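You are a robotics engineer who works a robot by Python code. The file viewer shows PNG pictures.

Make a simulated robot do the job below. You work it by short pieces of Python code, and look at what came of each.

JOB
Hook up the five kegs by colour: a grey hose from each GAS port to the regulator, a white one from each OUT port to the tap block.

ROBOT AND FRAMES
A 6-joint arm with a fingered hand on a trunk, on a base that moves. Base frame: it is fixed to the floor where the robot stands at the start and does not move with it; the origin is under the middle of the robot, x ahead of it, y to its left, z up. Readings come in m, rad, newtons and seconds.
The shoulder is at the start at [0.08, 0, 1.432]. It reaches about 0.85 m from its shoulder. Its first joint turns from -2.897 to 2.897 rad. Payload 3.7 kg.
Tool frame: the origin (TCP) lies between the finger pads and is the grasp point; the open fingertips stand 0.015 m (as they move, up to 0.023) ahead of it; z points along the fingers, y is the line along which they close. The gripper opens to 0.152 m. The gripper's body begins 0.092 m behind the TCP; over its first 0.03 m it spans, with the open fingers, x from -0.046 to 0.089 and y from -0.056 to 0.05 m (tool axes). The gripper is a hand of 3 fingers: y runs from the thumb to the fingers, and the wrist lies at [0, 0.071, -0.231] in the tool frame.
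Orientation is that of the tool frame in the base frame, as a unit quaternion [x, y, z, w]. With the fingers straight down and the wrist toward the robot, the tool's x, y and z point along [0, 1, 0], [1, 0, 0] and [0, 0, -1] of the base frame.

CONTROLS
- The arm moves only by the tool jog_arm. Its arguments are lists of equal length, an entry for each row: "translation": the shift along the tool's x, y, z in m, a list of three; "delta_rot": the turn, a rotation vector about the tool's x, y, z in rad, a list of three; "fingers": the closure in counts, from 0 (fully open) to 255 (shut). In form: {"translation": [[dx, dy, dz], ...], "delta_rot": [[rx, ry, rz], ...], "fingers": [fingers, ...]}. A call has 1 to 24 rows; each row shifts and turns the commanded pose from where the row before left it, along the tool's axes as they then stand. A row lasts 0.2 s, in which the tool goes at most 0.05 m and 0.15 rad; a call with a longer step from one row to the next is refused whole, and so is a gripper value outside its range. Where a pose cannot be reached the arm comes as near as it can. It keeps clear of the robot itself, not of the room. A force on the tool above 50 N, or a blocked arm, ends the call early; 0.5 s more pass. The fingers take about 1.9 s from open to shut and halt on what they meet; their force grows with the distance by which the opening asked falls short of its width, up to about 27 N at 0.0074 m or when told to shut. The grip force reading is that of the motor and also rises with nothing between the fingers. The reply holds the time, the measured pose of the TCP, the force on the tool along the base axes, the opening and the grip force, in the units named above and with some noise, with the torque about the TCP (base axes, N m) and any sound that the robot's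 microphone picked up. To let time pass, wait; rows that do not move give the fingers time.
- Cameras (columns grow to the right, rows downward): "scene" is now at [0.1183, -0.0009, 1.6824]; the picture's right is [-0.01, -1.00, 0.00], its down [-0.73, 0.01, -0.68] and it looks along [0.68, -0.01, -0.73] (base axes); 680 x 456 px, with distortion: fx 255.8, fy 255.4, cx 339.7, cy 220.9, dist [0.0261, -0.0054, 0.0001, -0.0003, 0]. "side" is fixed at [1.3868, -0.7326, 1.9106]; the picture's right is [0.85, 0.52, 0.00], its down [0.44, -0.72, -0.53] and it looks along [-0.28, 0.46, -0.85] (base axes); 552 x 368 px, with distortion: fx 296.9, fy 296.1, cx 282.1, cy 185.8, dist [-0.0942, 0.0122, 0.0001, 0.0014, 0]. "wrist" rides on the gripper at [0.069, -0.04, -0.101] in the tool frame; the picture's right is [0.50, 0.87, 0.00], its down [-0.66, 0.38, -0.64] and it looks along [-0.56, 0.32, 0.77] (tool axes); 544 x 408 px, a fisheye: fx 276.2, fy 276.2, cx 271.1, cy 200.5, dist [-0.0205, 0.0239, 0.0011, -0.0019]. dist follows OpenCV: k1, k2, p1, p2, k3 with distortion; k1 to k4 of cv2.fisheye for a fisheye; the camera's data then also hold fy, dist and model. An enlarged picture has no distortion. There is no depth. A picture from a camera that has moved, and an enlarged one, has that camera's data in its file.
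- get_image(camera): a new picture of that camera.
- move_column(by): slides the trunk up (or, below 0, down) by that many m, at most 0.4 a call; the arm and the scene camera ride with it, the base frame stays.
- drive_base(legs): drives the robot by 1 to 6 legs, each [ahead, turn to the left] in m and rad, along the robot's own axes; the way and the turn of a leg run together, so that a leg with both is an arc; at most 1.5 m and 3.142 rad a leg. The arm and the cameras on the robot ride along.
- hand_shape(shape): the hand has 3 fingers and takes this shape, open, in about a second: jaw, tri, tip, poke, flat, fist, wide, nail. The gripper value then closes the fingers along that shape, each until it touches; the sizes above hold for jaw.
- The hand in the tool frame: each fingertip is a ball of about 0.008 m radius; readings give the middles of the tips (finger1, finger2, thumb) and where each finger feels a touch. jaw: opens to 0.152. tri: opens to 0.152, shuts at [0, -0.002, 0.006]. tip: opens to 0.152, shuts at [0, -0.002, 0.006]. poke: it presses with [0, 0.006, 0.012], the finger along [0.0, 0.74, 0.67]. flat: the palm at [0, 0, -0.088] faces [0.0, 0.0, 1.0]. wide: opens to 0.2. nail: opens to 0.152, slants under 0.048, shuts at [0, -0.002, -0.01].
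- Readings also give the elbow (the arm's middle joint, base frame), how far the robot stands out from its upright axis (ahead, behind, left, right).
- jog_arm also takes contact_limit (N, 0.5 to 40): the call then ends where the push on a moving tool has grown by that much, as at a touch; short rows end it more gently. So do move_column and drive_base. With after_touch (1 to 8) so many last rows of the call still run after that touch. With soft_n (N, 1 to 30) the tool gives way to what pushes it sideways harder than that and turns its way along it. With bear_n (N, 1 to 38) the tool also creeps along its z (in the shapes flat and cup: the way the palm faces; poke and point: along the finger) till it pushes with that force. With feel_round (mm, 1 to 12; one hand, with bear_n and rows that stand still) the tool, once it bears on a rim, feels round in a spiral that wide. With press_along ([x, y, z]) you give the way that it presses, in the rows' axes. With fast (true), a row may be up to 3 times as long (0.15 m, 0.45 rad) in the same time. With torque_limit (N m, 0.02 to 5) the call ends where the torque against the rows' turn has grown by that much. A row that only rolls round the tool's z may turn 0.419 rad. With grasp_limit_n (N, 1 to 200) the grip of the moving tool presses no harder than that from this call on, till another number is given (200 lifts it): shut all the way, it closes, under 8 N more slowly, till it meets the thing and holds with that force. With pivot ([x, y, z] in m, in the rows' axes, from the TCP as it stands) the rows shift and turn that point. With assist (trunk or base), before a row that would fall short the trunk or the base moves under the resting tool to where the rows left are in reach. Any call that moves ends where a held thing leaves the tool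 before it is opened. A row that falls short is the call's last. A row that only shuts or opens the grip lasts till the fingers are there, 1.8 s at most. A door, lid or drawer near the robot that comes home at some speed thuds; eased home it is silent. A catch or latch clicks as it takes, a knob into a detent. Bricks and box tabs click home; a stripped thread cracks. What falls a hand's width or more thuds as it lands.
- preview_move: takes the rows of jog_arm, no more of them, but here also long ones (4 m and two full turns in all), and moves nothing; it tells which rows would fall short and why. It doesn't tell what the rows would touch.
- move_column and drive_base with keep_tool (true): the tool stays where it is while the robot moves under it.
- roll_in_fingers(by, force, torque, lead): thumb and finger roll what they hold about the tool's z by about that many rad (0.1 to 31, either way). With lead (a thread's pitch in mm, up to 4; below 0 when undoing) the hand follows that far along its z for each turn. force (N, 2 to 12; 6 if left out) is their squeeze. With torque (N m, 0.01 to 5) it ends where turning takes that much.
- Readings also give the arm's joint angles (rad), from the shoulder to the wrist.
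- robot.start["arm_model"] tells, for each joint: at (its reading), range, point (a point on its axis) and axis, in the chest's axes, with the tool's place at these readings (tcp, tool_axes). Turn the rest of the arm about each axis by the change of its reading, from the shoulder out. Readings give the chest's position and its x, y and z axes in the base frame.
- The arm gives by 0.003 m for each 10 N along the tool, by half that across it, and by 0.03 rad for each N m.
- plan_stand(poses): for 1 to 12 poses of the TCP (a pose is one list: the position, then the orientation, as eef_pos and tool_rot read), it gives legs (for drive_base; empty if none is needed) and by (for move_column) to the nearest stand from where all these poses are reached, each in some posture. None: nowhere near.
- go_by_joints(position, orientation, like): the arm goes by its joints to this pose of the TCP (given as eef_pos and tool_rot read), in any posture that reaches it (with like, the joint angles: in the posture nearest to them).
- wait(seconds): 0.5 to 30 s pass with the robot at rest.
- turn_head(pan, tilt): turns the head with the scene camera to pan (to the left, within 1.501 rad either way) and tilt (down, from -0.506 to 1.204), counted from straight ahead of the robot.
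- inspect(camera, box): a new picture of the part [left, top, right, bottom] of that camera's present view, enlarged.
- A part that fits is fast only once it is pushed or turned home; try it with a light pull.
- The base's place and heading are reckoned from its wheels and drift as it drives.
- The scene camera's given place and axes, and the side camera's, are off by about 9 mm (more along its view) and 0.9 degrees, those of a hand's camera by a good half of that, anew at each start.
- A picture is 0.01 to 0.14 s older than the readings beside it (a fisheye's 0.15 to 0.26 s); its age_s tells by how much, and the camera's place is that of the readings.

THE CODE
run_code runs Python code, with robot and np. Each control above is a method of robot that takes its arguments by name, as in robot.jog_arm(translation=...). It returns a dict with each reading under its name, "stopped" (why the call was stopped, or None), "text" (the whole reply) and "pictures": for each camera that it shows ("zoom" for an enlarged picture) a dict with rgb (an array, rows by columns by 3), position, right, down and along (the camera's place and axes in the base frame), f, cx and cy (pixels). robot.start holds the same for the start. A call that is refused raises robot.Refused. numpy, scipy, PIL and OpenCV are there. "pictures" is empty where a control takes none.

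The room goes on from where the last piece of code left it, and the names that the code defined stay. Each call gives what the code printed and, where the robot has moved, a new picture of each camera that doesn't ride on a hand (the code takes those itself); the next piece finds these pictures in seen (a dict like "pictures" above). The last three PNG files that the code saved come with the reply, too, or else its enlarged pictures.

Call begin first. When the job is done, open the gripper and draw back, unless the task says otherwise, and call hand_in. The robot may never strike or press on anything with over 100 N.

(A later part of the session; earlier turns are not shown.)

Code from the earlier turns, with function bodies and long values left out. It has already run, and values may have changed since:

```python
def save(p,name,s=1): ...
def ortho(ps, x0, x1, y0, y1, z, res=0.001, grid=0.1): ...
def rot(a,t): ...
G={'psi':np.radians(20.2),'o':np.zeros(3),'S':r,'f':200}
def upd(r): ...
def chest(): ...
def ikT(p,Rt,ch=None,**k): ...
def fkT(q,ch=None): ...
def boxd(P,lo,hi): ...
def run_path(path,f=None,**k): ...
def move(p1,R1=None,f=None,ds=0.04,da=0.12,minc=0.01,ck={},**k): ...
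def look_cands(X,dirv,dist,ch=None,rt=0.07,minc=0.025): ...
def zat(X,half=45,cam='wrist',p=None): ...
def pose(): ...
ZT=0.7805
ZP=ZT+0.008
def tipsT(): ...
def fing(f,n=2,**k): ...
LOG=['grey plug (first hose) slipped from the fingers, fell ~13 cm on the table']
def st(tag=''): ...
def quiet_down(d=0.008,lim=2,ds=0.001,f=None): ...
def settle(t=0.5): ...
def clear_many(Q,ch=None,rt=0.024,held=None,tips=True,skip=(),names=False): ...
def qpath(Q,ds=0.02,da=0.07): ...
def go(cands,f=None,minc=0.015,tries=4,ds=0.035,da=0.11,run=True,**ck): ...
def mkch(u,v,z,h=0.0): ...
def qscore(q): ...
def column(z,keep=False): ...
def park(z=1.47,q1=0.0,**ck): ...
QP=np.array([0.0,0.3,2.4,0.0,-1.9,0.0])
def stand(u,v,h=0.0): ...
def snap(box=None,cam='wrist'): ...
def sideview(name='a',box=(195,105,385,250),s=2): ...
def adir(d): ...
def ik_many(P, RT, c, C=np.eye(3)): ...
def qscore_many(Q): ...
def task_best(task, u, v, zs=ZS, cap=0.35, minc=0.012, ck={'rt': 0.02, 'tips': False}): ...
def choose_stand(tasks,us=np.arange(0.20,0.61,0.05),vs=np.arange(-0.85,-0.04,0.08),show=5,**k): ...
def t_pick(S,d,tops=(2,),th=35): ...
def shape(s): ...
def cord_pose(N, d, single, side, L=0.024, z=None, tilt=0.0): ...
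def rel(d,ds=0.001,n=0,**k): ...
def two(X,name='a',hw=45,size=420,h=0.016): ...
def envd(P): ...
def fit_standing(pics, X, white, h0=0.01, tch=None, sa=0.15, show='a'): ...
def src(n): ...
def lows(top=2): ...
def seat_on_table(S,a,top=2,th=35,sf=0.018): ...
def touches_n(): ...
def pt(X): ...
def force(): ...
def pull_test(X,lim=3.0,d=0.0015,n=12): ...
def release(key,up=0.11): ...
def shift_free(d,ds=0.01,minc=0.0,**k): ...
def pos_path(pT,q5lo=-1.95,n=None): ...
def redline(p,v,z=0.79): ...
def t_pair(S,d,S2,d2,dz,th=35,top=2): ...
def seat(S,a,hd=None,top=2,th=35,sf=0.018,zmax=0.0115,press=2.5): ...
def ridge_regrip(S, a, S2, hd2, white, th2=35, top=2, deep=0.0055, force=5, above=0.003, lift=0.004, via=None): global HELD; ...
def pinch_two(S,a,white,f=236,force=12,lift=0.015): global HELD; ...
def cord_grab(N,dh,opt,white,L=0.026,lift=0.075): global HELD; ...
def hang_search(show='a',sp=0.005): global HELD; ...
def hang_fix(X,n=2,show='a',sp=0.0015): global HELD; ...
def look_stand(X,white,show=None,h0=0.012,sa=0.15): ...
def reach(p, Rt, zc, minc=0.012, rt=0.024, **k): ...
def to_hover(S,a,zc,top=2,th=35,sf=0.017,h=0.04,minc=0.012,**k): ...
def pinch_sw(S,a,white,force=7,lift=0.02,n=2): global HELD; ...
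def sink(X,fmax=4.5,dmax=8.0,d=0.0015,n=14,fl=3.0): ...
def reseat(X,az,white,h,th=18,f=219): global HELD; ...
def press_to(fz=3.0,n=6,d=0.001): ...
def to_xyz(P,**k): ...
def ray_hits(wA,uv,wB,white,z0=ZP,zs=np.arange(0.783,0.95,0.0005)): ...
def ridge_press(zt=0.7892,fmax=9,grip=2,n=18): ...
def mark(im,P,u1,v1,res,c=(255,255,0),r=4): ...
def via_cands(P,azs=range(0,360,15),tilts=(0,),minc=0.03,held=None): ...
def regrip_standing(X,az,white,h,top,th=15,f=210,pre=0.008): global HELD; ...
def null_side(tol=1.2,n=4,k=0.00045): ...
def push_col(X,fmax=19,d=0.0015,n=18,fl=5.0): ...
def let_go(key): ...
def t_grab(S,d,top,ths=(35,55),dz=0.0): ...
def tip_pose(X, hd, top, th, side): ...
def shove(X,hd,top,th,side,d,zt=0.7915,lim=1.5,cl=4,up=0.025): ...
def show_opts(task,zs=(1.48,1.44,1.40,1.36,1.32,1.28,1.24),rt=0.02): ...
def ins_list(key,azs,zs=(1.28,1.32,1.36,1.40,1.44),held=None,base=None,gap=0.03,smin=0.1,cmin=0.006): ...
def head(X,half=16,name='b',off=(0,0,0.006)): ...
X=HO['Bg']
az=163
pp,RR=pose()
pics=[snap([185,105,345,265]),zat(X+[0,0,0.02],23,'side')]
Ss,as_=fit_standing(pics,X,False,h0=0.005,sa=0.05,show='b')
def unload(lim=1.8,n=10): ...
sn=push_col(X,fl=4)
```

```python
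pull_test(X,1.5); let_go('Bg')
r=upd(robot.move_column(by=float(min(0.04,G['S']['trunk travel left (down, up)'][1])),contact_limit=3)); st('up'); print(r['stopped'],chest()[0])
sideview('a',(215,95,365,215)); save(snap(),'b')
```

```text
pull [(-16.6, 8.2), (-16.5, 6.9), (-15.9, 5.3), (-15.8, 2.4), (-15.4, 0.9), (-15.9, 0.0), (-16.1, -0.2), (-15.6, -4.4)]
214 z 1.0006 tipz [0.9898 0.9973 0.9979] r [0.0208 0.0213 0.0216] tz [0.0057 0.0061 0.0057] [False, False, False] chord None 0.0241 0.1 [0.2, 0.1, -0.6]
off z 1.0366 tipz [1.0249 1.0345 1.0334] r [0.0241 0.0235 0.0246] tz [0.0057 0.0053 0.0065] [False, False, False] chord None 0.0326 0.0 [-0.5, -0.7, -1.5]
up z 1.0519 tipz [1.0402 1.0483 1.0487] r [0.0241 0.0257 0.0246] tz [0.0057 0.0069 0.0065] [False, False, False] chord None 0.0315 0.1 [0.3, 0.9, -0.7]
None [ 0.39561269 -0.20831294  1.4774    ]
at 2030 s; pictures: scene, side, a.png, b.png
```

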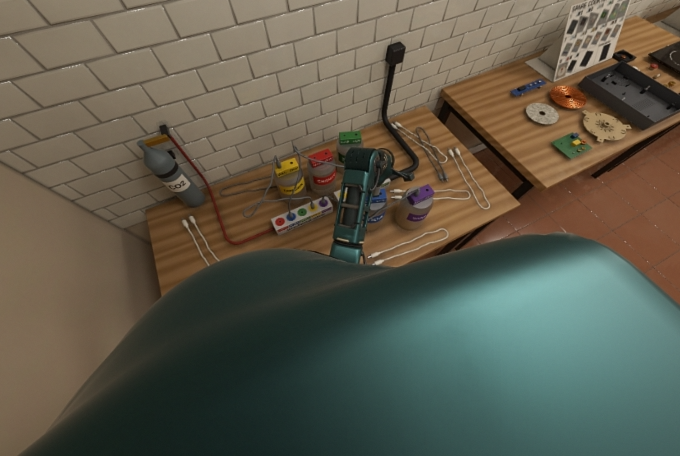

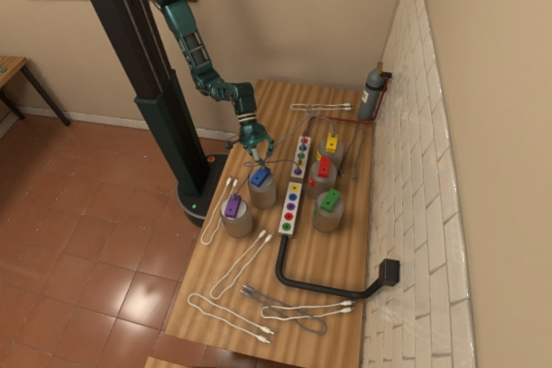

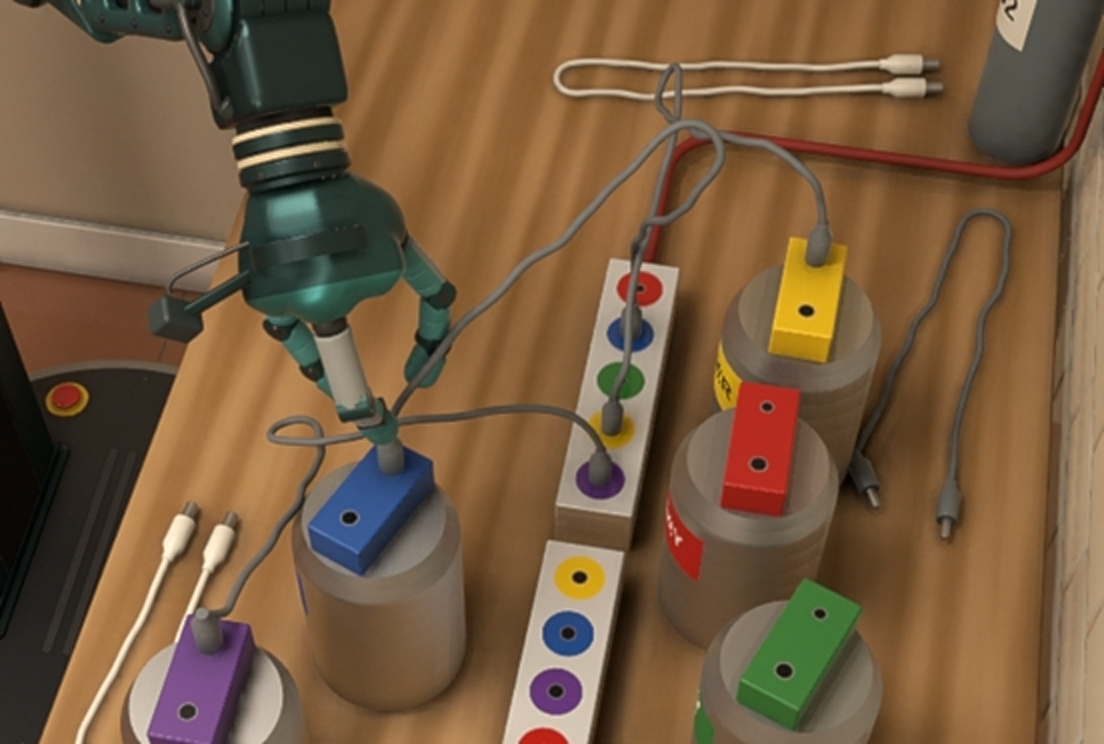

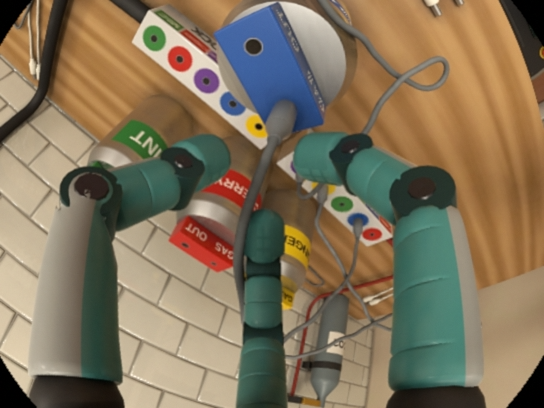

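```python
to_xyz(pose()[0]+[-0.07,-0.01,0.04],contact_limit=3)
sideview('a',(215,95,365,215)); sc=snap([200,110,440,270],'scene'); save(sc,'b')
print(G['S']['time'], robot.start.keys())
```

```text
free shift (0.0874, 'plugBg', 'f2m', 0) [ 0.86  0.26  2.03 -0.2  -1.44 -2.62]
[ 0.78  -0.548  1.091] [0.5, 0.1, 0.4] None
2033.6 dict_keys(['stopped', 'text', 'time', 'eef_pos', 'tool_rot', 'wrist_force', 'wrist_torque', 'opening', 'grip_force', 'shape', 'fingertips', 'joint angles', 'elbow', 'trunk travel left (down, up)', 'robot x, y, heading', 'stands out', 'chest position', 'chest axes', 'head pan, tilt', 'pictures', 'arm_model'])
at 2034 s; pictures: scene, side, a.png, b.png
```

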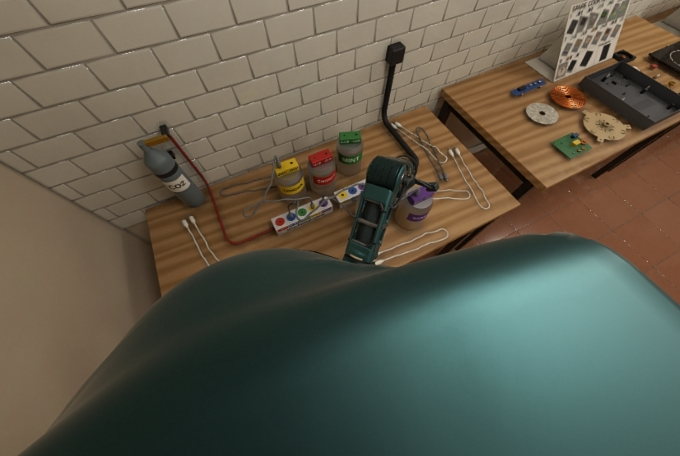

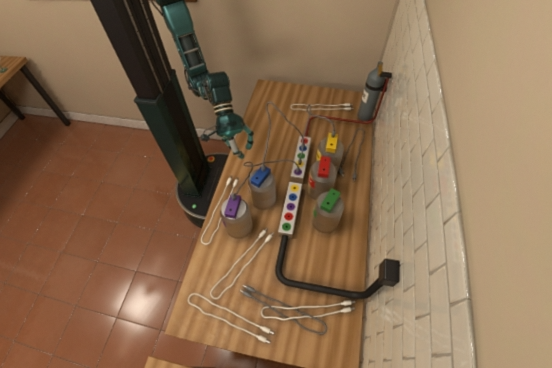

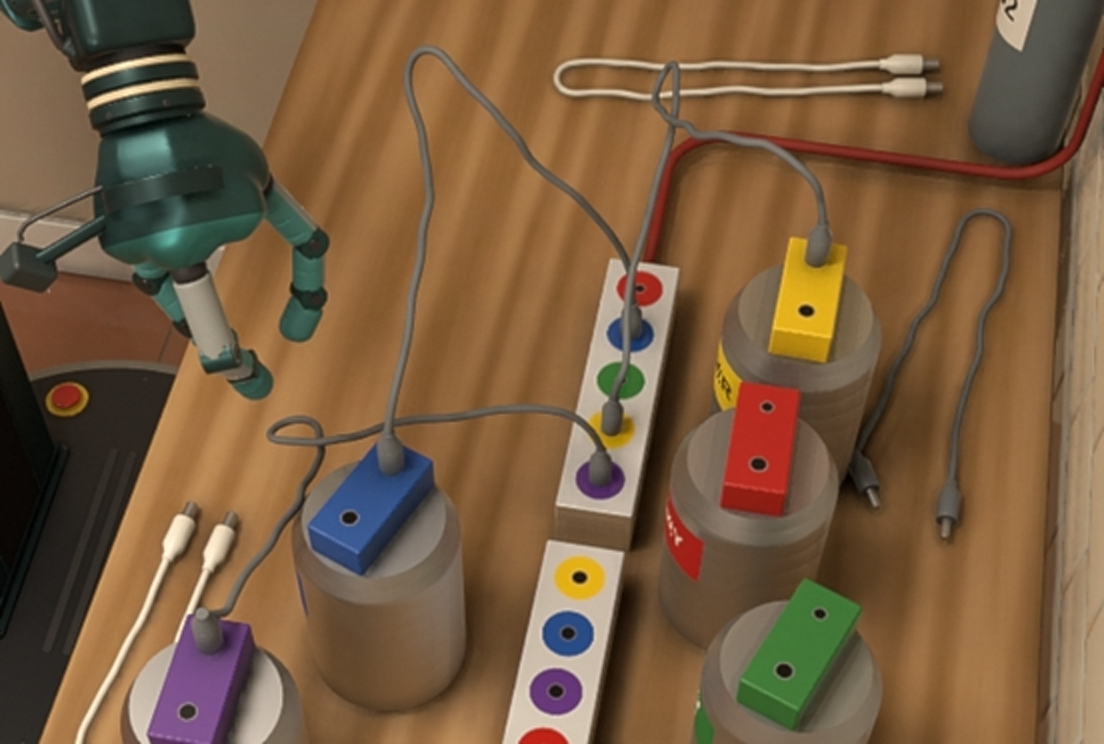

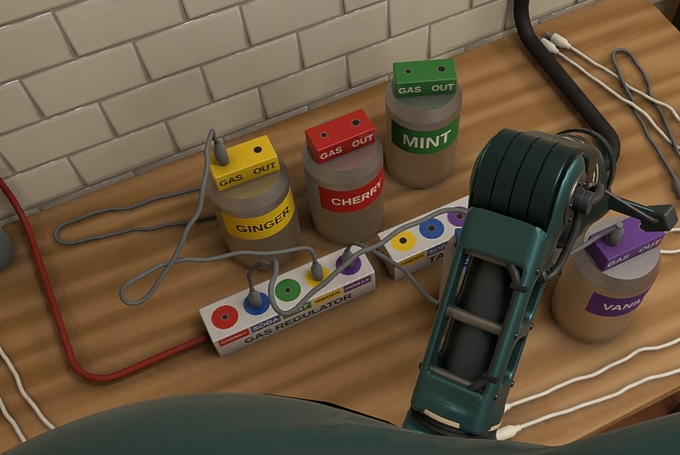

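```python
tiles=[snap([310,115,385,190],'side')]
save(ortho(tiles,1.08,1.32,-0.50,-0.02,ZP,0.0005,0.05),'a')
S4=np.array([1.228,-0.392,ZP]); S4w=np.array([1.172,-0.367,ZP])
for top in (0,1,2):
    print('top',top); o=choose_stand([t_pick(S4,266,(top,))],us=np.arange(0.45,0.61,0.05),vs=np.arange(-0.45,-0.04,0.1),show=3,minc=0.008)
```

```text
top 0
here: -9 (0.39, -0.21) [(-9, None, None, None)]
-0.77 (0.6, -0.25) [(-0.77, 0, 1.16, -0.03)]
-0.77 (0.6, -0.15) [(-0.77, 0, 1.2, -0.03)]
-0.77 (0.6, -0.05) [(-0.77, 0, 1.16, -0.03)]
top 1
here: -9 (0.39, -0.21) [(-9, None, None, None)]
-9 (0.39, -0.21) [(-9, None, None, None)]
-9 (0.45, -0.45) [(-9, None, None, None)]
-9 (0.45, -0.35) [(-9, None, None, None)]
top 2
here: -9 (0.39, -0.21) [(-9, None, None, None)]
-9 (0.39, -0.21) [(-9, None, None, None)]
-9 (0.45, -0.45) [(-9, None, None, None)]
-9 (0.45, -0.35) [(-9, None, None, None)]
at 2034 s; pictures: a.png
```

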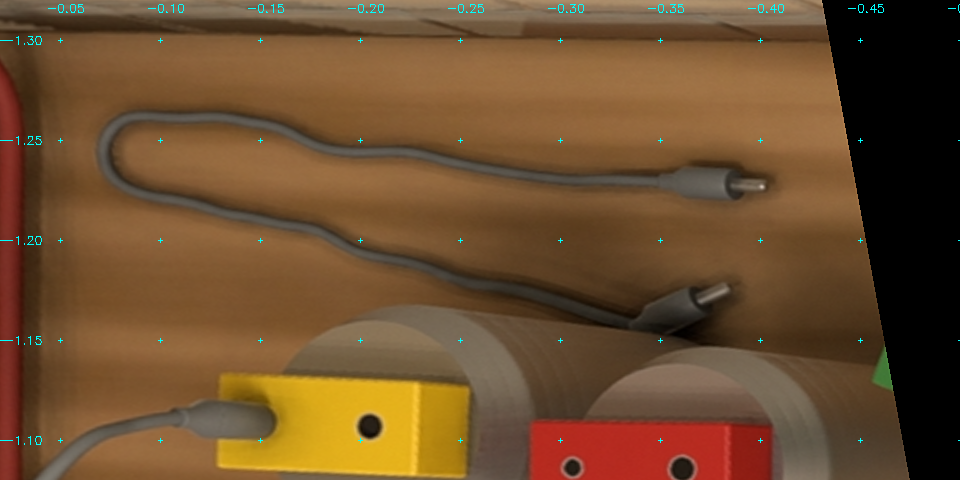

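```python
def ubend_pose(C,rad,naz,single,z,tilt=0,taz=180):
    # clamp the bend (centre C, radius rad) at outward normal naz; single finger inside
    N=np.array([C[0],C[1],0])+rad*adir(naz); p,Rt=cord_pose(N,naz+90,single,1,L=0,z=z)
    M=rot(adir(taz+90),np.radians(tilt)); return p,M@Rt
C4=np.array([1.2425,-0.090]); task=[]
for single in (0,1,2):
    for naz in (90,105,120,135,150):
        task.append(((single,naz),[ubend_pose(C4,0.018,naz,single,z) for z in (ZT+0.018,ZT+0.06)]))
for u in (0.52,0.56,0.60):
    for t in task:
        r=task_best([t],u,-0.21,ck={'rt':0.028,'tips':False},minc=0.008)
        if r[0]>0.1: print(u,r[0],r[1],r[2],r[4],r[3][0].round(2))
```

```text
0.56 0.23 (2, 150) 1.16 0.003 [-0.31  0.91  0.99 -0.5  -1.41 -2.36]
0.6 0.24 (2, 150) 1.24 0.003 [-0.33  0.71  1.09 -0.52 -1.33 -2.29]
at 2034 s; pictures: none, as the robot has not moved
```

```python
def ubend_pose(C,rad,naz,single,z,tilt=0,taz=180):
    N=np.array([C[0],C[1],0])+rad*adir(naz); p,Rt=cord_pose(N,naz+90,single,1,L=0,z=z)
    M=rot(adir(taz+90),np.radians(tilt)); return p,M@Rt
p,Rt=ubend_pose(C4,0.018,120,0,ZT+0.018,15); print(Rt[:,2])
res=[]
for single in (0,1,2):
    for naz in (105,120,135,150,165,180):
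        for tilt in (0,10):
            for u in (0.56,0.60):
                for zc in (1.16,1.24,1.32):
                    ch=mkch(u,-0.21,zc); Q=[[q for q in ikT(*ubend_pose(C4,0.018,naz,single,z,tilt),ch) if q[4]<0] for z in (ZT+0.018,ZT+0.06)]
                    if not all(Q): continue
                    Q=np.array([q[0] for q in Q]); s=min(qscore(q) for q in Q); cl=clear_many(Q,ch,rt=0.028,tips=False,names=True)
                    res.append((round(float(min(s,0.3)+min(cl[0],0.02)*20),2),single,naz,tilt,u,zc,round(float(s),2),cl[:3],Q[0].round(2).tolist()))
res.sort(reverse=True); seen_=set()
for x in res:
    if x[1:4] in seen_: continue
    seen_.add(x[1:4]); print(x)
    if len(seen_)>11: break
```

```text
[ 2.58819045e-01 -4.75442873e-17 -9.65925826e-01]
(0.51, 2, 165, 10, 0.6, 1.32, 0.46, (0.0106, 'back', 'tk1'), [-0.32, 0.51, 1.1, -0.53, -0.89, -2.36])
(0.4, 2, 150, 10, 0.6, 1.32, 0.38, (0.005, 'co2', 'f2k1'), [-0.36, 0.57, 1.0, -0.69, -1.01, -2.02])
(0.38, 2, 180, 10, 0.56, 1.32, 0.19, (0.0093, 'back', 'tk1'), [-0.25, 0.63, 0.88, -0.31, -0.68, -2.74])
(0.37, 2, 150, 0, 0.6, 1.24, 0.45, (0.0034, 'co2', 'f2k1'), [-0.33, 0.71, 1.09, -0.52, -1.33, -2.29])
(0.33, 2, 165, 0, 0.6, 1.32, 0.31, (0.0016, 'back', 'tk1'), [-0.29, 0.65, 0.89, -0.42, -0.97, -2.45])
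(0.31, 2, 135, 10, 0.6, 1.24, 0.51, (0.0006, 'co2', 'f2k1'), [-0.38, 0.64, 1.17, -0.71, -1.37, -1.95])
(0.21, 0, 165, 10, 0.6, 1.24, 0.22, (-0.0008, 'red', 'cam'), [-0.11, 0.76, 0.99, 0.67, -1.67, 1.46])
(0.14, 2, 180, 0, 0.6, 1.32, 0.14, (0.0002, 'back', 'tk1'), [-0.25, 0.61, 0.97, -0.2, -0.91, -2.82])
(0.14, 2, 120, 10, 0.6, 1.24, 0.4, (-0.0082, 'co2', 'wrist'), [-0.39, 0.73, 1.02, -0.76, -1.49, -1.68])
(0.07, 0, 135, 10, 0.6, 1.24, 0.5, (-0.0117, 'back', 'cam'), [-0.13, 0.64, 1.19, 0.62, -1.39, 1.93])
(0.05, 2, 135, 0, 0.6, 1.24, 0.34, (-0.0123, 'co2', 'wrist'), [-0.35, 0.79, 0.93, -0.63, -1.42, -2.0])
(-0.01, 0, 180, 10, 0.6, 1.24, 0.1, (-0.0058, 'co2', 'cam'), [-0.11, 0.83, 0.85, 0.63, -1.79, 1.21])
at 2034 s; pictures: none, as the robot has not moved
```

```python
if 'envd0' not in globals(): envd0=envd
CANOPY={'c1':((0.76,-0.72,0.78),(1.12,-0.10,1.06))}
def envd(P):
    D=envd0(P)
    if G.get('canopy'):
        for k,(lo,hi) in CANOPY.items(): D[k]=boxd(P,lo,hi)
    return D
G['canopy']=True
print(fkT(np.array(QP))[0])
fing(200); park(1.48); stand(0.59,-0.21); print(pose()[0].round(3), G['S']['stands out'])
c=look_cands(np.array([1.18,-0.16,ZP]),(0.25,0,-1),0.42); c=[q for q in c if q[4]<0]; print(len(c),[ (q.round(2).tolist(),fkT(q)[0].round(2).tolist()) for q in c[:30:3]])
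```

```text
[ 0.97811317 -0.19501899  1.29619914]
base [ 0.594 -0.205  0.028]
[ 1.172 -0.188  1.299] [0.596, 0.268, 0.304, 0.304]
0 []
at 2041 s; pictures: scene, side
```

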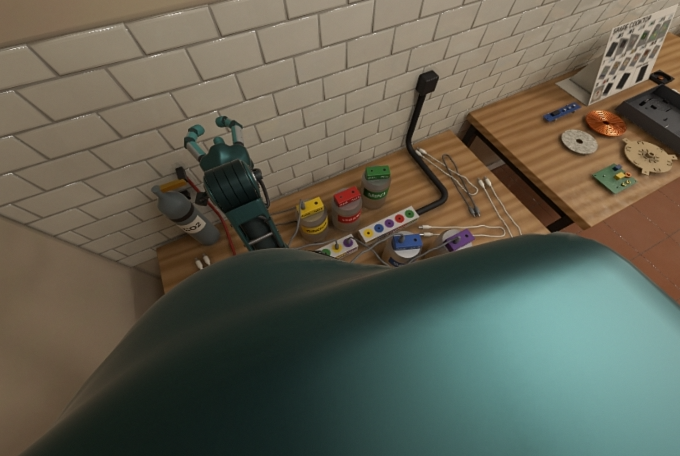

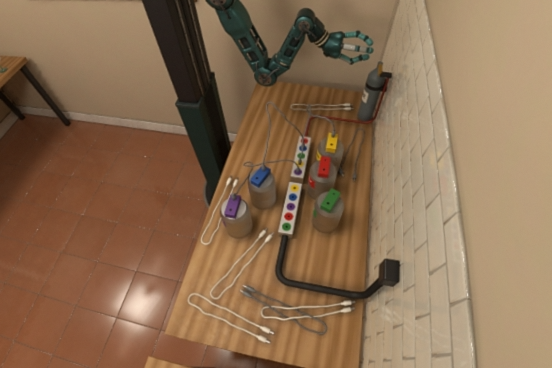

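```python
G['canopy']=False
N4=np.array([1.2135,-0.122,0]); 
def leg_pose(N,d,single,side,z,tilt=0,taz=180):
    p,Rt=cord_pose(N,d,single,side,L=0,z=z); return p,rot(adir(taz+90),np.radians(tilt))@Rt
for v in (-0.205,-0.08):
  for zc in (1.28,1.32,1.36):
    ch=mkch(0.594,v,zc); Q=[[q for q in ikT(*leg_pose(N4,257,2,1,z,4),ch) if q[4]<0] for z in (ZT+0.018,ZT+0.06)]
    if not all(Q): continue
    Q=np.array([q[0] for q in Q]); pts=fkT(Q[0],ch)[2]
    print(v,zc,round(min(qscore(q) for q in Q),2),clear_many(Q,ch,rt=0.028,tips=False,names=True)[:3],Q[0].round(2),np.round(pts[2:5],2).tolist())
sd=snap([250,95,370,195],'side'); sc=snap([240,170,480,300],'scene'); save(sc,'a')
```

```text
-0.205 1.28 0.31 (0.0161, 'back', 'tk1') [-0.22  0.52  1.27 -0.33 -1.09 -2.65] [[0.87, -0.16, 1.0], [0.96, -0.14, 0.99], [1.13, -0.11, 1.02]]
-0.205 1.32 0.35 (0.0161, 'back', 'tk1') [-0.22  0.52  1.12 -0.36 -0.95 -2.59] [[0.87, -0.16, 1.04], [0.95, -0.14, 1.01], [1.13, -0.11, 1.02]]
-0.205 1.36 0.33 (0.0161, 'back', 'tk1') [-0.22  0.55  0.92 -0.42 -0.79 -2.5 ] [[0.88, -0.16, 1.09], [0.95, -0.14, 1.04], [1.13, -0.11, 1.02]]
-0.08 1.28 0.04 (0.0161, 'back', 'tk1') [ 0.06  0.49  1.32 -0.12 -1.06 -2.95] [[0.86, -0.09, 1.0], [0.95, -0.1, 0.98], [1.13, -0.11, 1.02]]
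-0.08 1.32 0.05 (0.0161, 'back', 'tk1') [ 0.06  0.48  1.18 -0.13 -0.91 -2.92] [[0.86, -0.09, 1.03], [0.95, -0.1, 1.01], [1.13, -0.11, 1.02]]
-0.08 1.36 0.08 (0.0161, 'back', 'tk1') [ 0.06  0.5   1.   -0.16 -0.74 -2.89] [[0.87, -0.09, 1.08], [0.95, -0.1, 1.04], [1.13, -0.11, 1.02]]
at 2041 s; pictures: a.png
```

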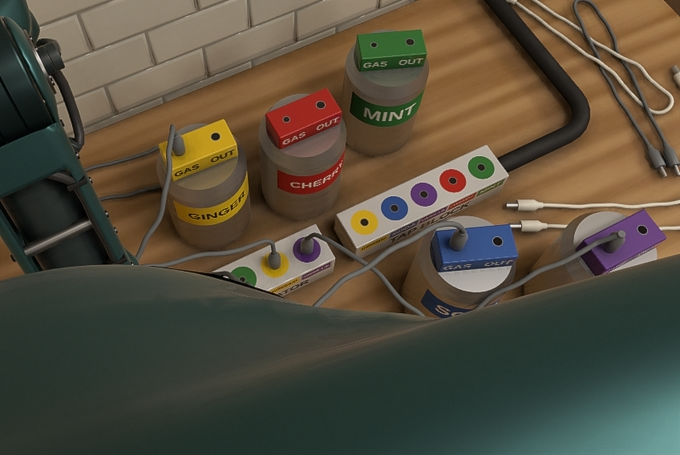

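```python
shape('nail'); fing(195)
p,Rt=leg_pose(N4,257,2,1,ZT+0.075,4)
G['canopy']=True; c=[q for q in ikT(p+[0,0,0.12],Rt) if q[4]<0]; print(c)
Q=go(c,rt=0.028,minc=0.01,run=False); print([fkT(q)[0].round(2).tolist() for q in Q[::50]], clear_many(Q[::4],names=True,rt=0.028))
run_path(qpath(Q,0.025,0.09)); G['canopy']=False; settle()
r=upd(robot.move_column(by=-0.06,contact_limit=4)); print(r['stopped']); st()
w=snap(); save(ortho([w],1.12,1.32,-0.25,0.0,ZT+0.003,0.0004,0.05),'a'); sideview('b',(250,70,400,190))
```

```text
[array([-0.18380193,  0.50913875,  1.21083602, -0.33630669, -1.02440818,
       -2.62893623])]
[[1.18, -0.19, 1.3], [1.2, -0.2, 1.27], [1.2, -0.21, 1.25], [1.19, -0.21, 1.25], [1.17, -0.2, 1.24], [1.17, -0.19, 1.22], [1.19, -0.17, 1.17], [1.21, -0.14, 1.09]] (0.0159, 'back', 'tk1', 99)
None
 z 0.9174 tipz [0.926  0.9265 0.9295] r [0.026  0.025  0.0258] tz [-0.0098 -0.0096 -0.0104] [False, False, False] chord None 0.036 0.1 [-0.9, -0.1, -0.2]
at 2057 s; pictures: scene, side, a.png, b.png
```

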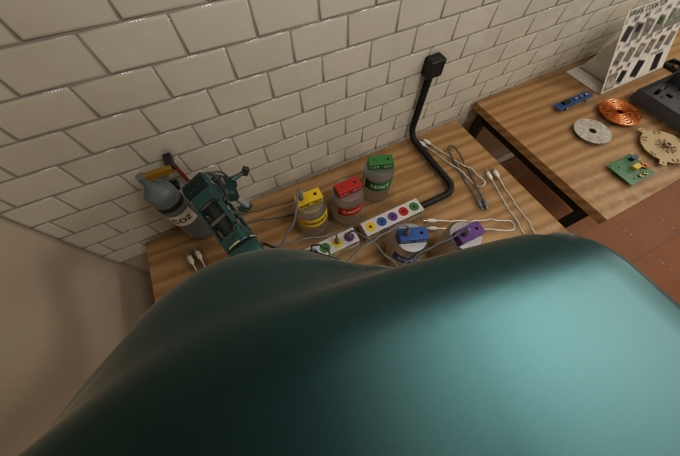

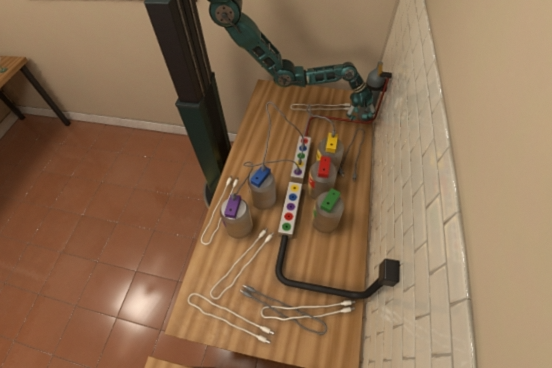

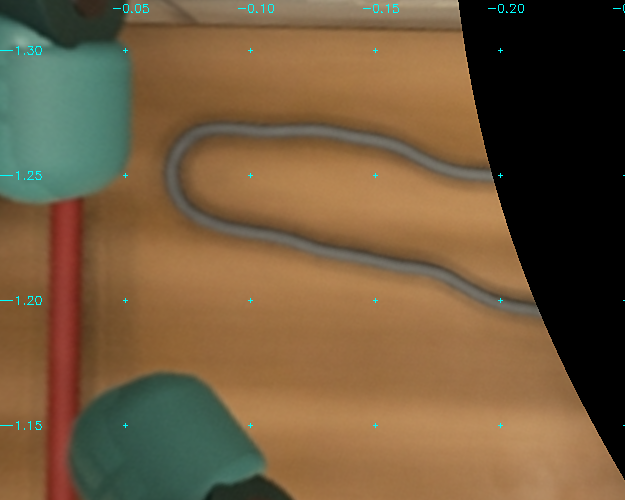

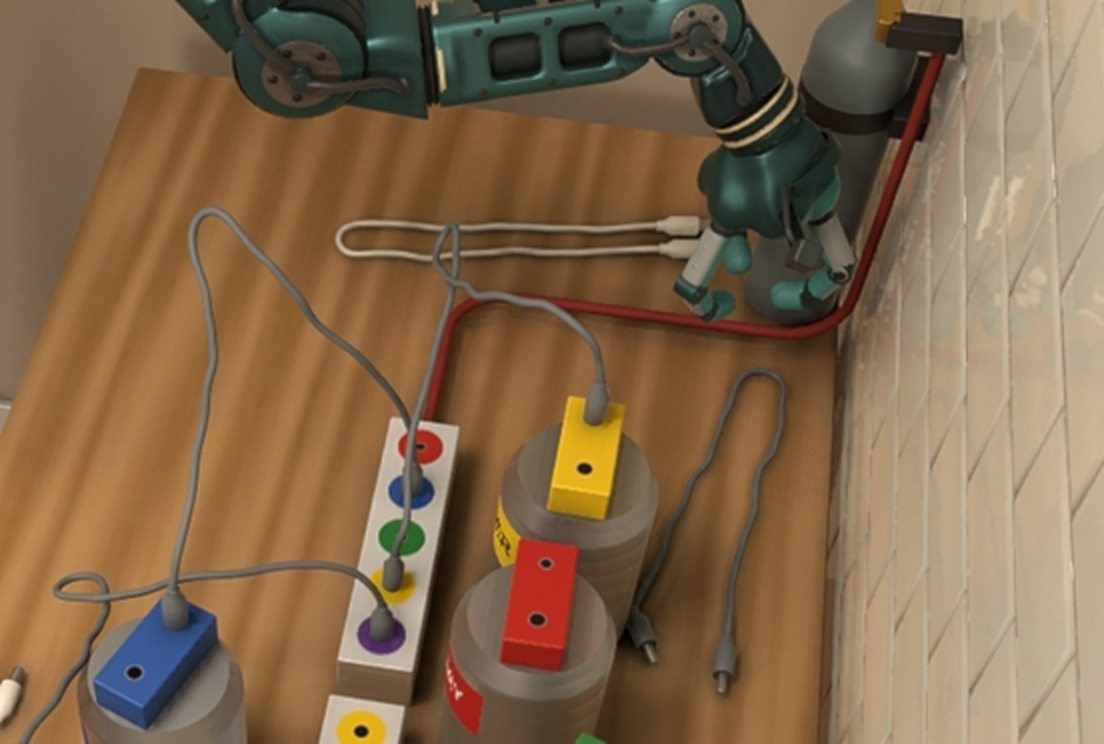

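```python
N4=np.array([1.217,-0.139,0])
column(1.36); p,Rt=leg_pose(N4,258,2,1,ZT+0.03,3)
move(p,Rt,minc=0.004,ds=0.008,ck={'rt':0.028,'tips':False},contact_limit=4); settle(); st('hover')
w=snap(); save(ortho([w],1.16,1.30,-0.21,-0.05,ZT+0.003,0.0003,0.05),'a'); print(tipsT().round(4))
```

```text
hover z 0.8098 tipz [0.8188 0.8189 0.8216] r [0.026  0.025  0.0258] tz [-0.0098 -0.0096 -0.0104] [False, False, False] chord None 0.036 0.0 [-0.5, -0.6, -0.5]
[[ 1.1967 -0.1589  0.8188]
 [ 1.2063 -0.1155  0.8189]
 [ 1.2391 -0.1443  0.8216]]
at 2061 s; pictures: scene, side, a.png
```

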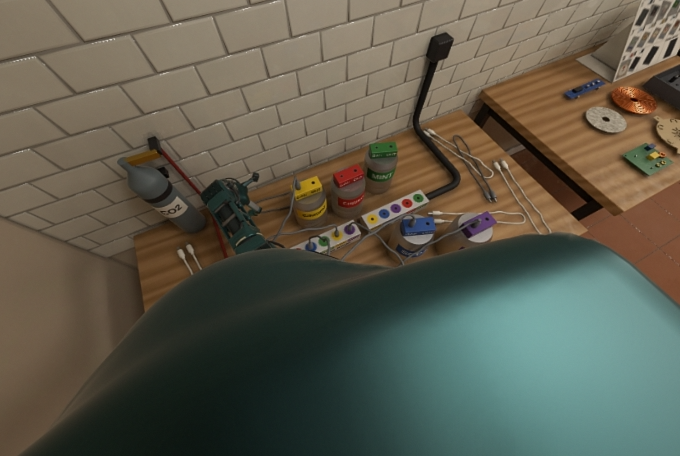

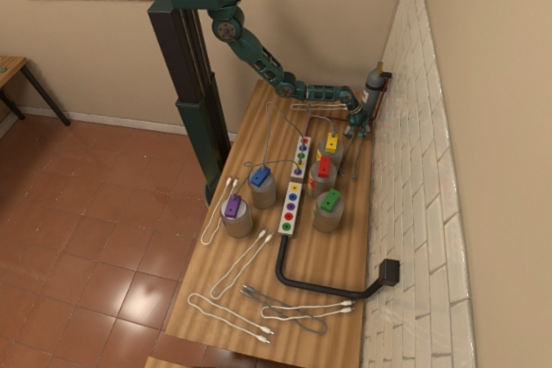

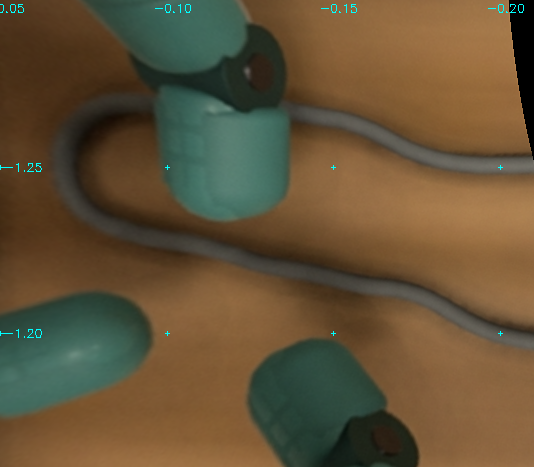

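```python
quiet_down(0.036,2.5,0.002); st('down')
fing(255,6,grasp_limit_n=12,bear_n=3); st('shut')
rel([0,0,0.016],0.008); rel([-0.01,0,0.04],0.008,n=2); st('lifted')
save(snap(),'a'); sideview('b',(290,80,390,170))
```

```text
down z 0.7792 tipz [0.7885 0.7883 0.7909] r [0.0264 0.025  0.0258] tz [-0.0103 -0.0096 -0.0104] [False, False, False] chord None 0.036 0.1 [0.3, 0.1, 0.2]
shut z 0.7802 tipz [0.7888 0.7886 0.7886] r [0.0104 0.0098 0.0106] tz [-0.009  -0.0086 -0.0079] [False, False, False] chord None 0.0001 12.2 [-0.8, -0.1, 4.0]
lifted z 0.8352 tipz [0.8437 0.8446 0.8437] r [0.0092 0.0092 0.0106] tz [-0.0088 -0.0095 -0.0079] [False, False, False] chord None 0.0001 12.4 [-0.4, 0.6, -0.6]
at 2071 s; pictures: scene, side, a.png, b.png
```

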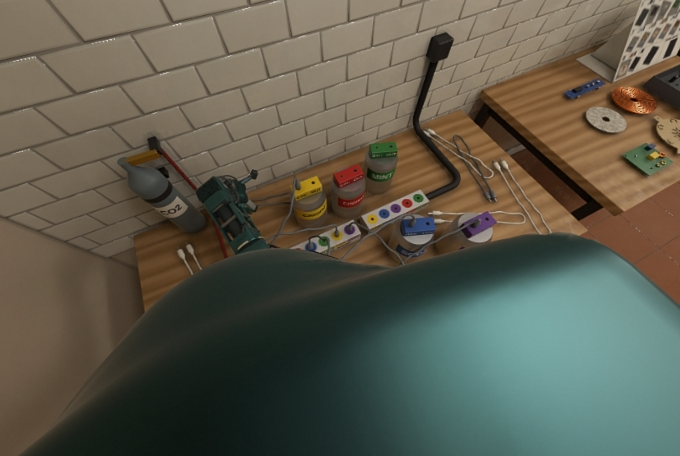

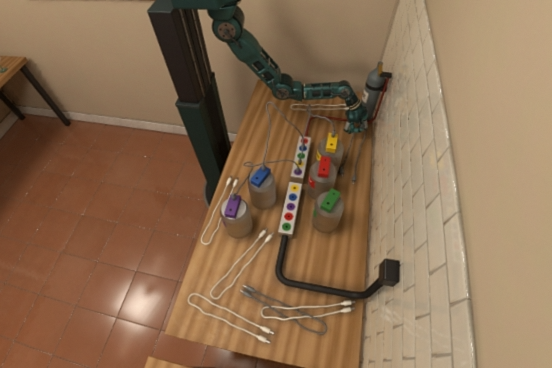

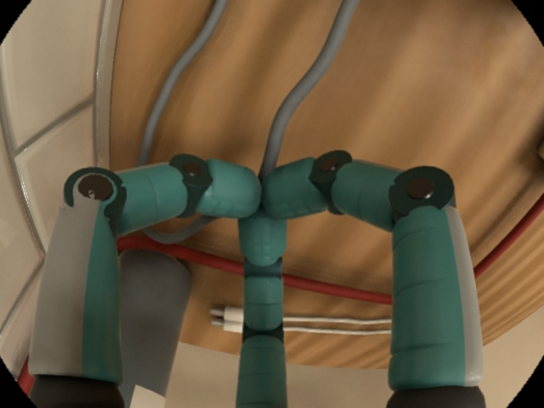

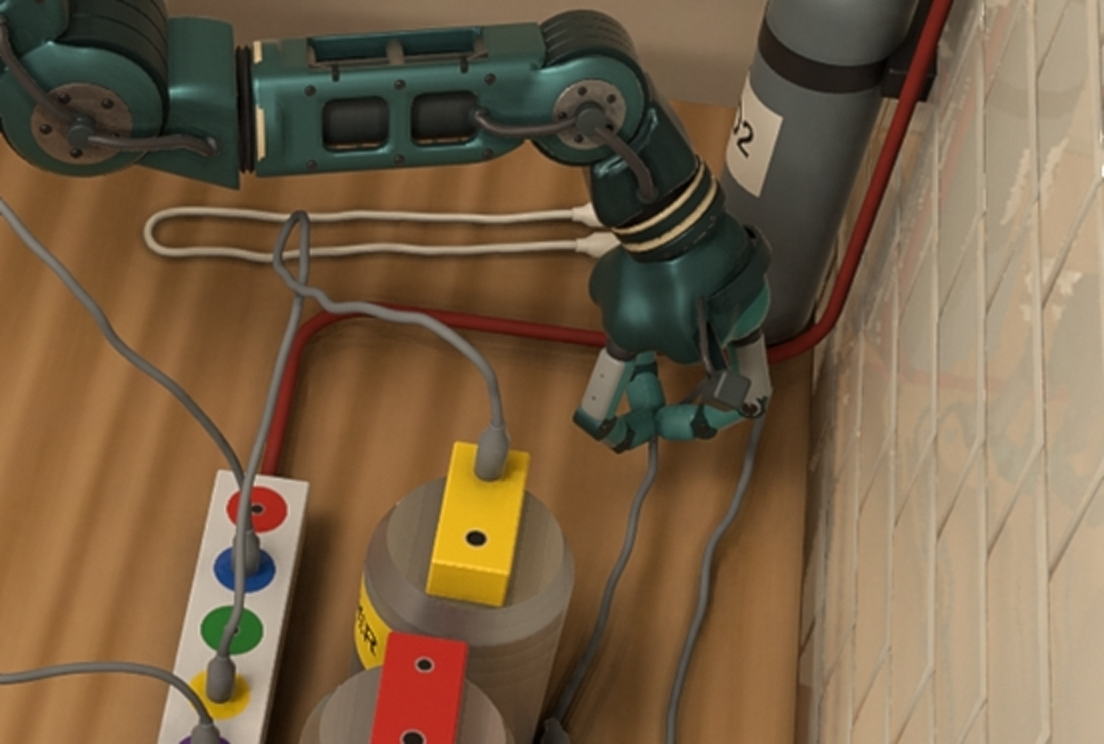

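```python
rel([-0.01,0,0.03],0.01); fing(195)
tiles=[snap([310,115,385,190],'side')]
save(ortho(tiles,1.08,1.32,-0.50,-0.02,ZP,0.0005,0.05),'a')
def scan_leg(N,d,us,vs,zs=(1.24,1.28,1.32,1.36,1.40),tilts=((0,0),),dds=(0,),show=8,z=ZT+0.003,rt=0.028):
    res=[]
    for single in (0,1,2):
      for side in (1,-1):
        for dd in dds:
          for tilt,taz in tilts:
            p,Rt=leg_pose(N,d+dd,single,side,z,tilt,taz); P=np.array([p,p+[0,0,0.05]]); RT=np.array([Rt,Rt])
            for u in us:
              for v in vs:
                for zc in zs:
                    Q=ik_many(P,RT,np.array([u,v,zc])); s=qscore_many(Q).min()
                    if not s>0.08 or np.abs(Q[0]-Q[1]).max()>1: continue
                    cl=clear_many(Q,mkch(u,v,zc),rt=rt,tips=False,names=True,skip=('table',))
                    res.append((round(float(min(s,0.3)+min(cl[0],0.02)*25),2),single,side,dd,tilt,taz,u,v,zc,round(float(s),2),cl[:3],Q[0].round(2).tolist()))
    res.sort(reverse=True); seen_=set()
    for x in res:
        if x[1:6] in seen_: continue
        seen_.add(x[1:6]); print(x)
        if len(seen_)>=show: break
    return res
print('behind plug'); r1=scan_leg([1.230,-0.325],270,[0.594],[-0.205],tilts=((0,0),(10,90),(20,90)),dds=(-15,0,15))
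print('mid leg'); r2=scan_leg([1.243,-0.21],270,[0.594],[-0.205],tilts=((0,0),(5,180)),dds=(-15,0,15))
```

```text
behind plug
(0.61, 0, -1, 0, 20, 90, 0.594, -0.205, 1.24, 0.24, (0.015, 'back', 'palm'), [-0.03, 0.77, 0.79, -0.99, -1.26, -1.96])
(0.61, 0, -1, 0, 10, 90, 0.594, -0.205, 1.24, 0.31, (0.0123, 'kegY', 'f1k1'), [0.04, 0.76, 0.89, -0.78, -1.27, -2.07])
(0.55, 0, -1, 0, 0, 0, 0.594, -0.205, 1.24, 0.33, (0.0099, 'kegY', 'f1k1'), [0.11, 0.77, 0.92, -0.57, -1.28, -2.15])
(0.52, 0, -1, 15, 20, 90, 0.594, -0.205, 1.24, 0.35, (0.0087, 'back', 'tk1'), [-0.01, 0.69, 0.95, -0.86, -1.15, -2.28])
(0.52, 0, -1, 15, 10, 90, 0.594, -0.205, 1.24, 0.37, (0.0087, 'back', 'tk1'), [0.06, 0.69, 1.02, -0.64, -1.17, -2.37])
(0.47, 0, -1, 15, 0, 0, 0.594, -0.205, 1.28, 0.29, (0.0071, 'plugYg', 'fore'), [0.14, 0.72, 0.87, -0.47, -1.05, -2.37])
(0.43, 0, -1, -15, 0, 0, 0.594, -0.205, 1.24, 0.21, (0.0087, 'back', 'f2k1'), [0.1, 0.85, 0.75, -0.66, -1.37, -1.87])
(0.26, 0, -1, -15, 10, 90, 0.594, -0.205, 1.24, 0.17, (0.0036, 'kegY', 'cam'), [0.02, 0.85, 0.7, -0.86, -1.37, -1.77])
mid leg
(0.61, 0, -1, 0, 5, 180, 0.594, -0.205, 1.24, 0.36, (0.0126, 'back', 'f2k1'), [-0.11, 0.73, 0.97, -0.66, -1.34, -1.93])
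(0.3, 0, -1, 15, 5, 180, 0.594, -0.205, 1.28, 0.34, (-0.0, 'back', 'tk1'), [-0.09, 0.67, 0.93, -0.59, -1.1, -2.11])
(0.29, 0, -1, 0, 0, 0, 0.594, -0.205, 1.24, 0.24, (0.002, 'back', 'palm'), [-0.1, 0.83, 0.79, -0.65, -1.35, -1.93])
(0.25, 0, -1, -15, 5, 180, 0.594, -0.205, 1.24, 0.25, (-0.0, 'back', 'f2k1'), [-0.12, 0.82, 0.81, -0.71, -1.45, -1.66])
(0.19, 0, -1, 15, 0, 0, 0.594, -0.205, 1.24, 0.35, (-0.0043, 'back', 'tk1'), [-0.09, 0.75, 0.95, -0.54, -1.25, -2.22])
(-0.15, 2, 1, -15, 5, 180, 0.594, -0.205, 1.32, 0.15, (-0.012, 'back', 'tk1'), [-0.03, 0.59, 0.92, -0.27, -0.77, -2.72])
(-0.2, 2, 1, 15, 5, 180, 0.594, -0.205, 1.32, 0.17, (-0.0146, 'back', 'cam'), [0.05, 0.59, 0.92, 0.29, -0.77, 2.69])
(-0.27, 2, 1, -15, 0, 0, 0.594, -0.205, 1.32, 0.14, (-0.0163, 'back', 'tk1'), [-0.03, 0.68, 0.78, -0.26, -0.8, -2.74])
at 2073 s; pictures: scene, side, a.png
```

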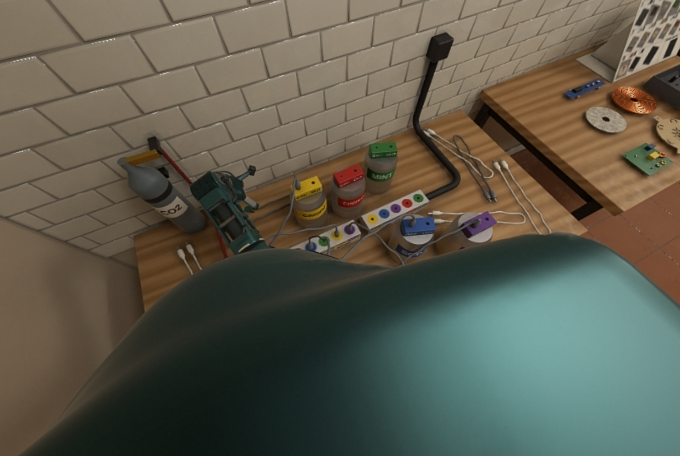

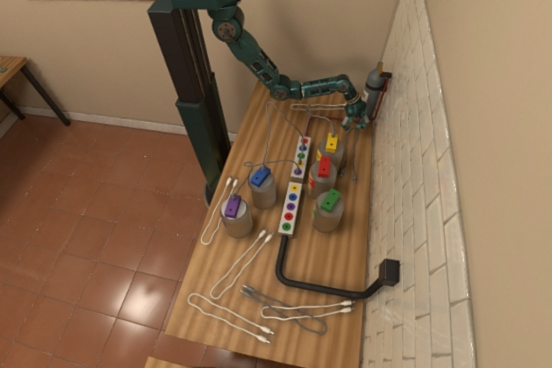

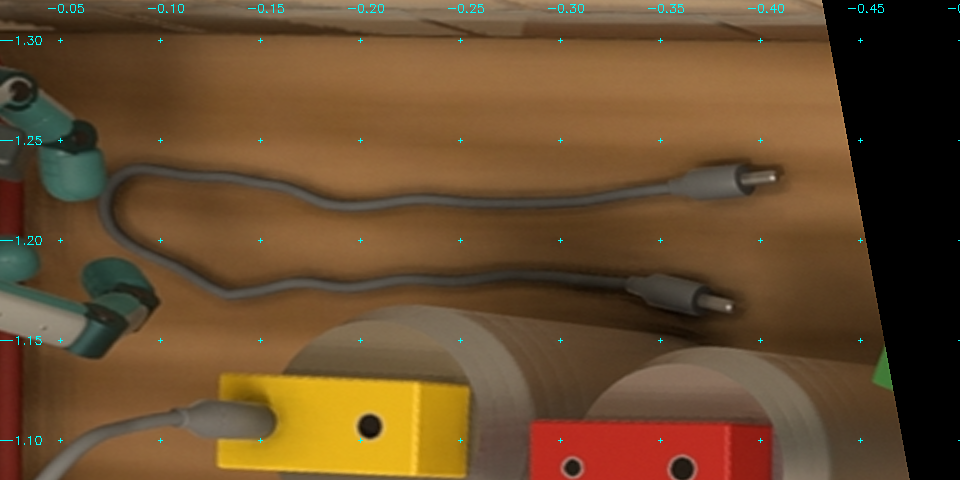

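```python
LOG.append('grey hose behind kegs let go from about 8 cm')
w=snap(); save(ortho([w],1.12,1.32,-0.28,0.0,ZT+0.003,0.0004,0.05),'a'); save(w,'b'); print(tipsT().round(3))
```

```text
[[ 1.178 -0.157  0.875]
 [ 1.187 -0.115  0.875]
 [ 1.221 -0.144  0.877]]
at 2073 s; pictures: a.png, b.png
```

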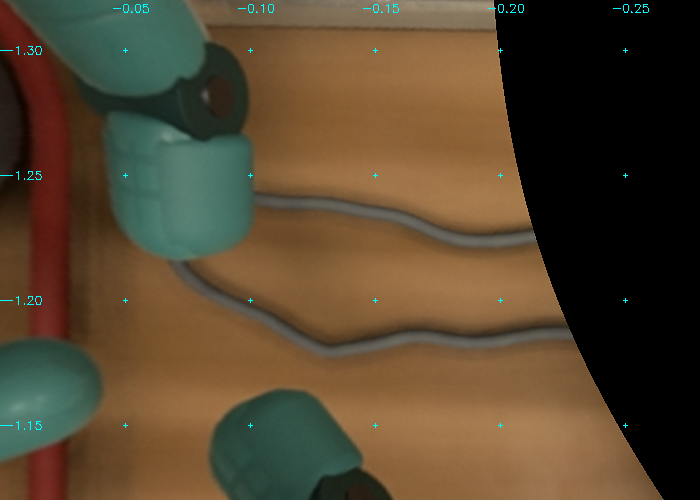

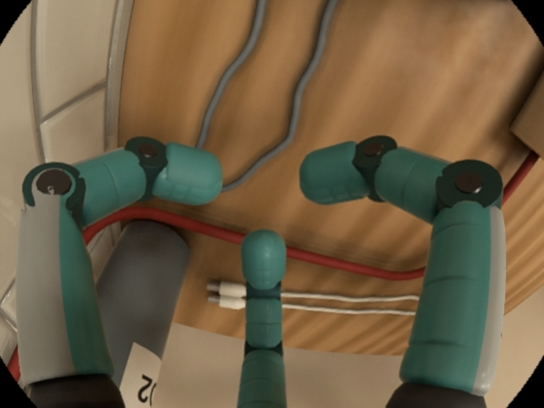

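```python
def leg_grab(N,d,single,side,tilt=0,taz=180,force=12):
    p,Rt=leg_pose(N,d,single,side,ZT+0.022,tilt,taz); fing(197)
    move(p,Rt,minc=0.002,ds=0.008,ck={'rt':0.028,'tips':False,'skip':('table',)},contact_limit=4); settle()
    quiet_down(0.03,2.5,0.002); st('down')
    fing(255,6,grasp_limit_n=force,bear_n=3); st('shut')
    rel([0,0,0.016],0.008); rel([0,0,0.04],0.008,n=2); st('lifted')
leg_grab([1.1825,-0.132],255,2,1,2)
save(snap([122,50,422,275]),'a'); sideview('b',(290,80,390,170))
```

```text
down z 0.7794 tipz [0.7884 0.7887 0.7907] r [0.0251 0.0254 0.0254] tz [-0.0098 -0.0096 -0.0103] [True, False, False] chord None 0.0344 0.0 [1.4, -0.7, 1.8]
shut z 0.7803 tipz [0.7894 0.7883 0.7894] r [0.0108 0.0086 0.0099] tz [-0.0093 -0.008  -0.0087] [False, False, False] chord None 0.0 11.9 [0.4, -0.1, 3.8]
lifted z 0.8355 tipz [0.843  0.8434 0.8445] r [0.0095 0.0086 0.0099] tz [-0.0077 -0.008  -0.0087] [False, False, False] chord None 0.0 12.1 [0.4, -0.8, -0.1]
at 2086 s; pictures: scene, side, a.png, b.png
```

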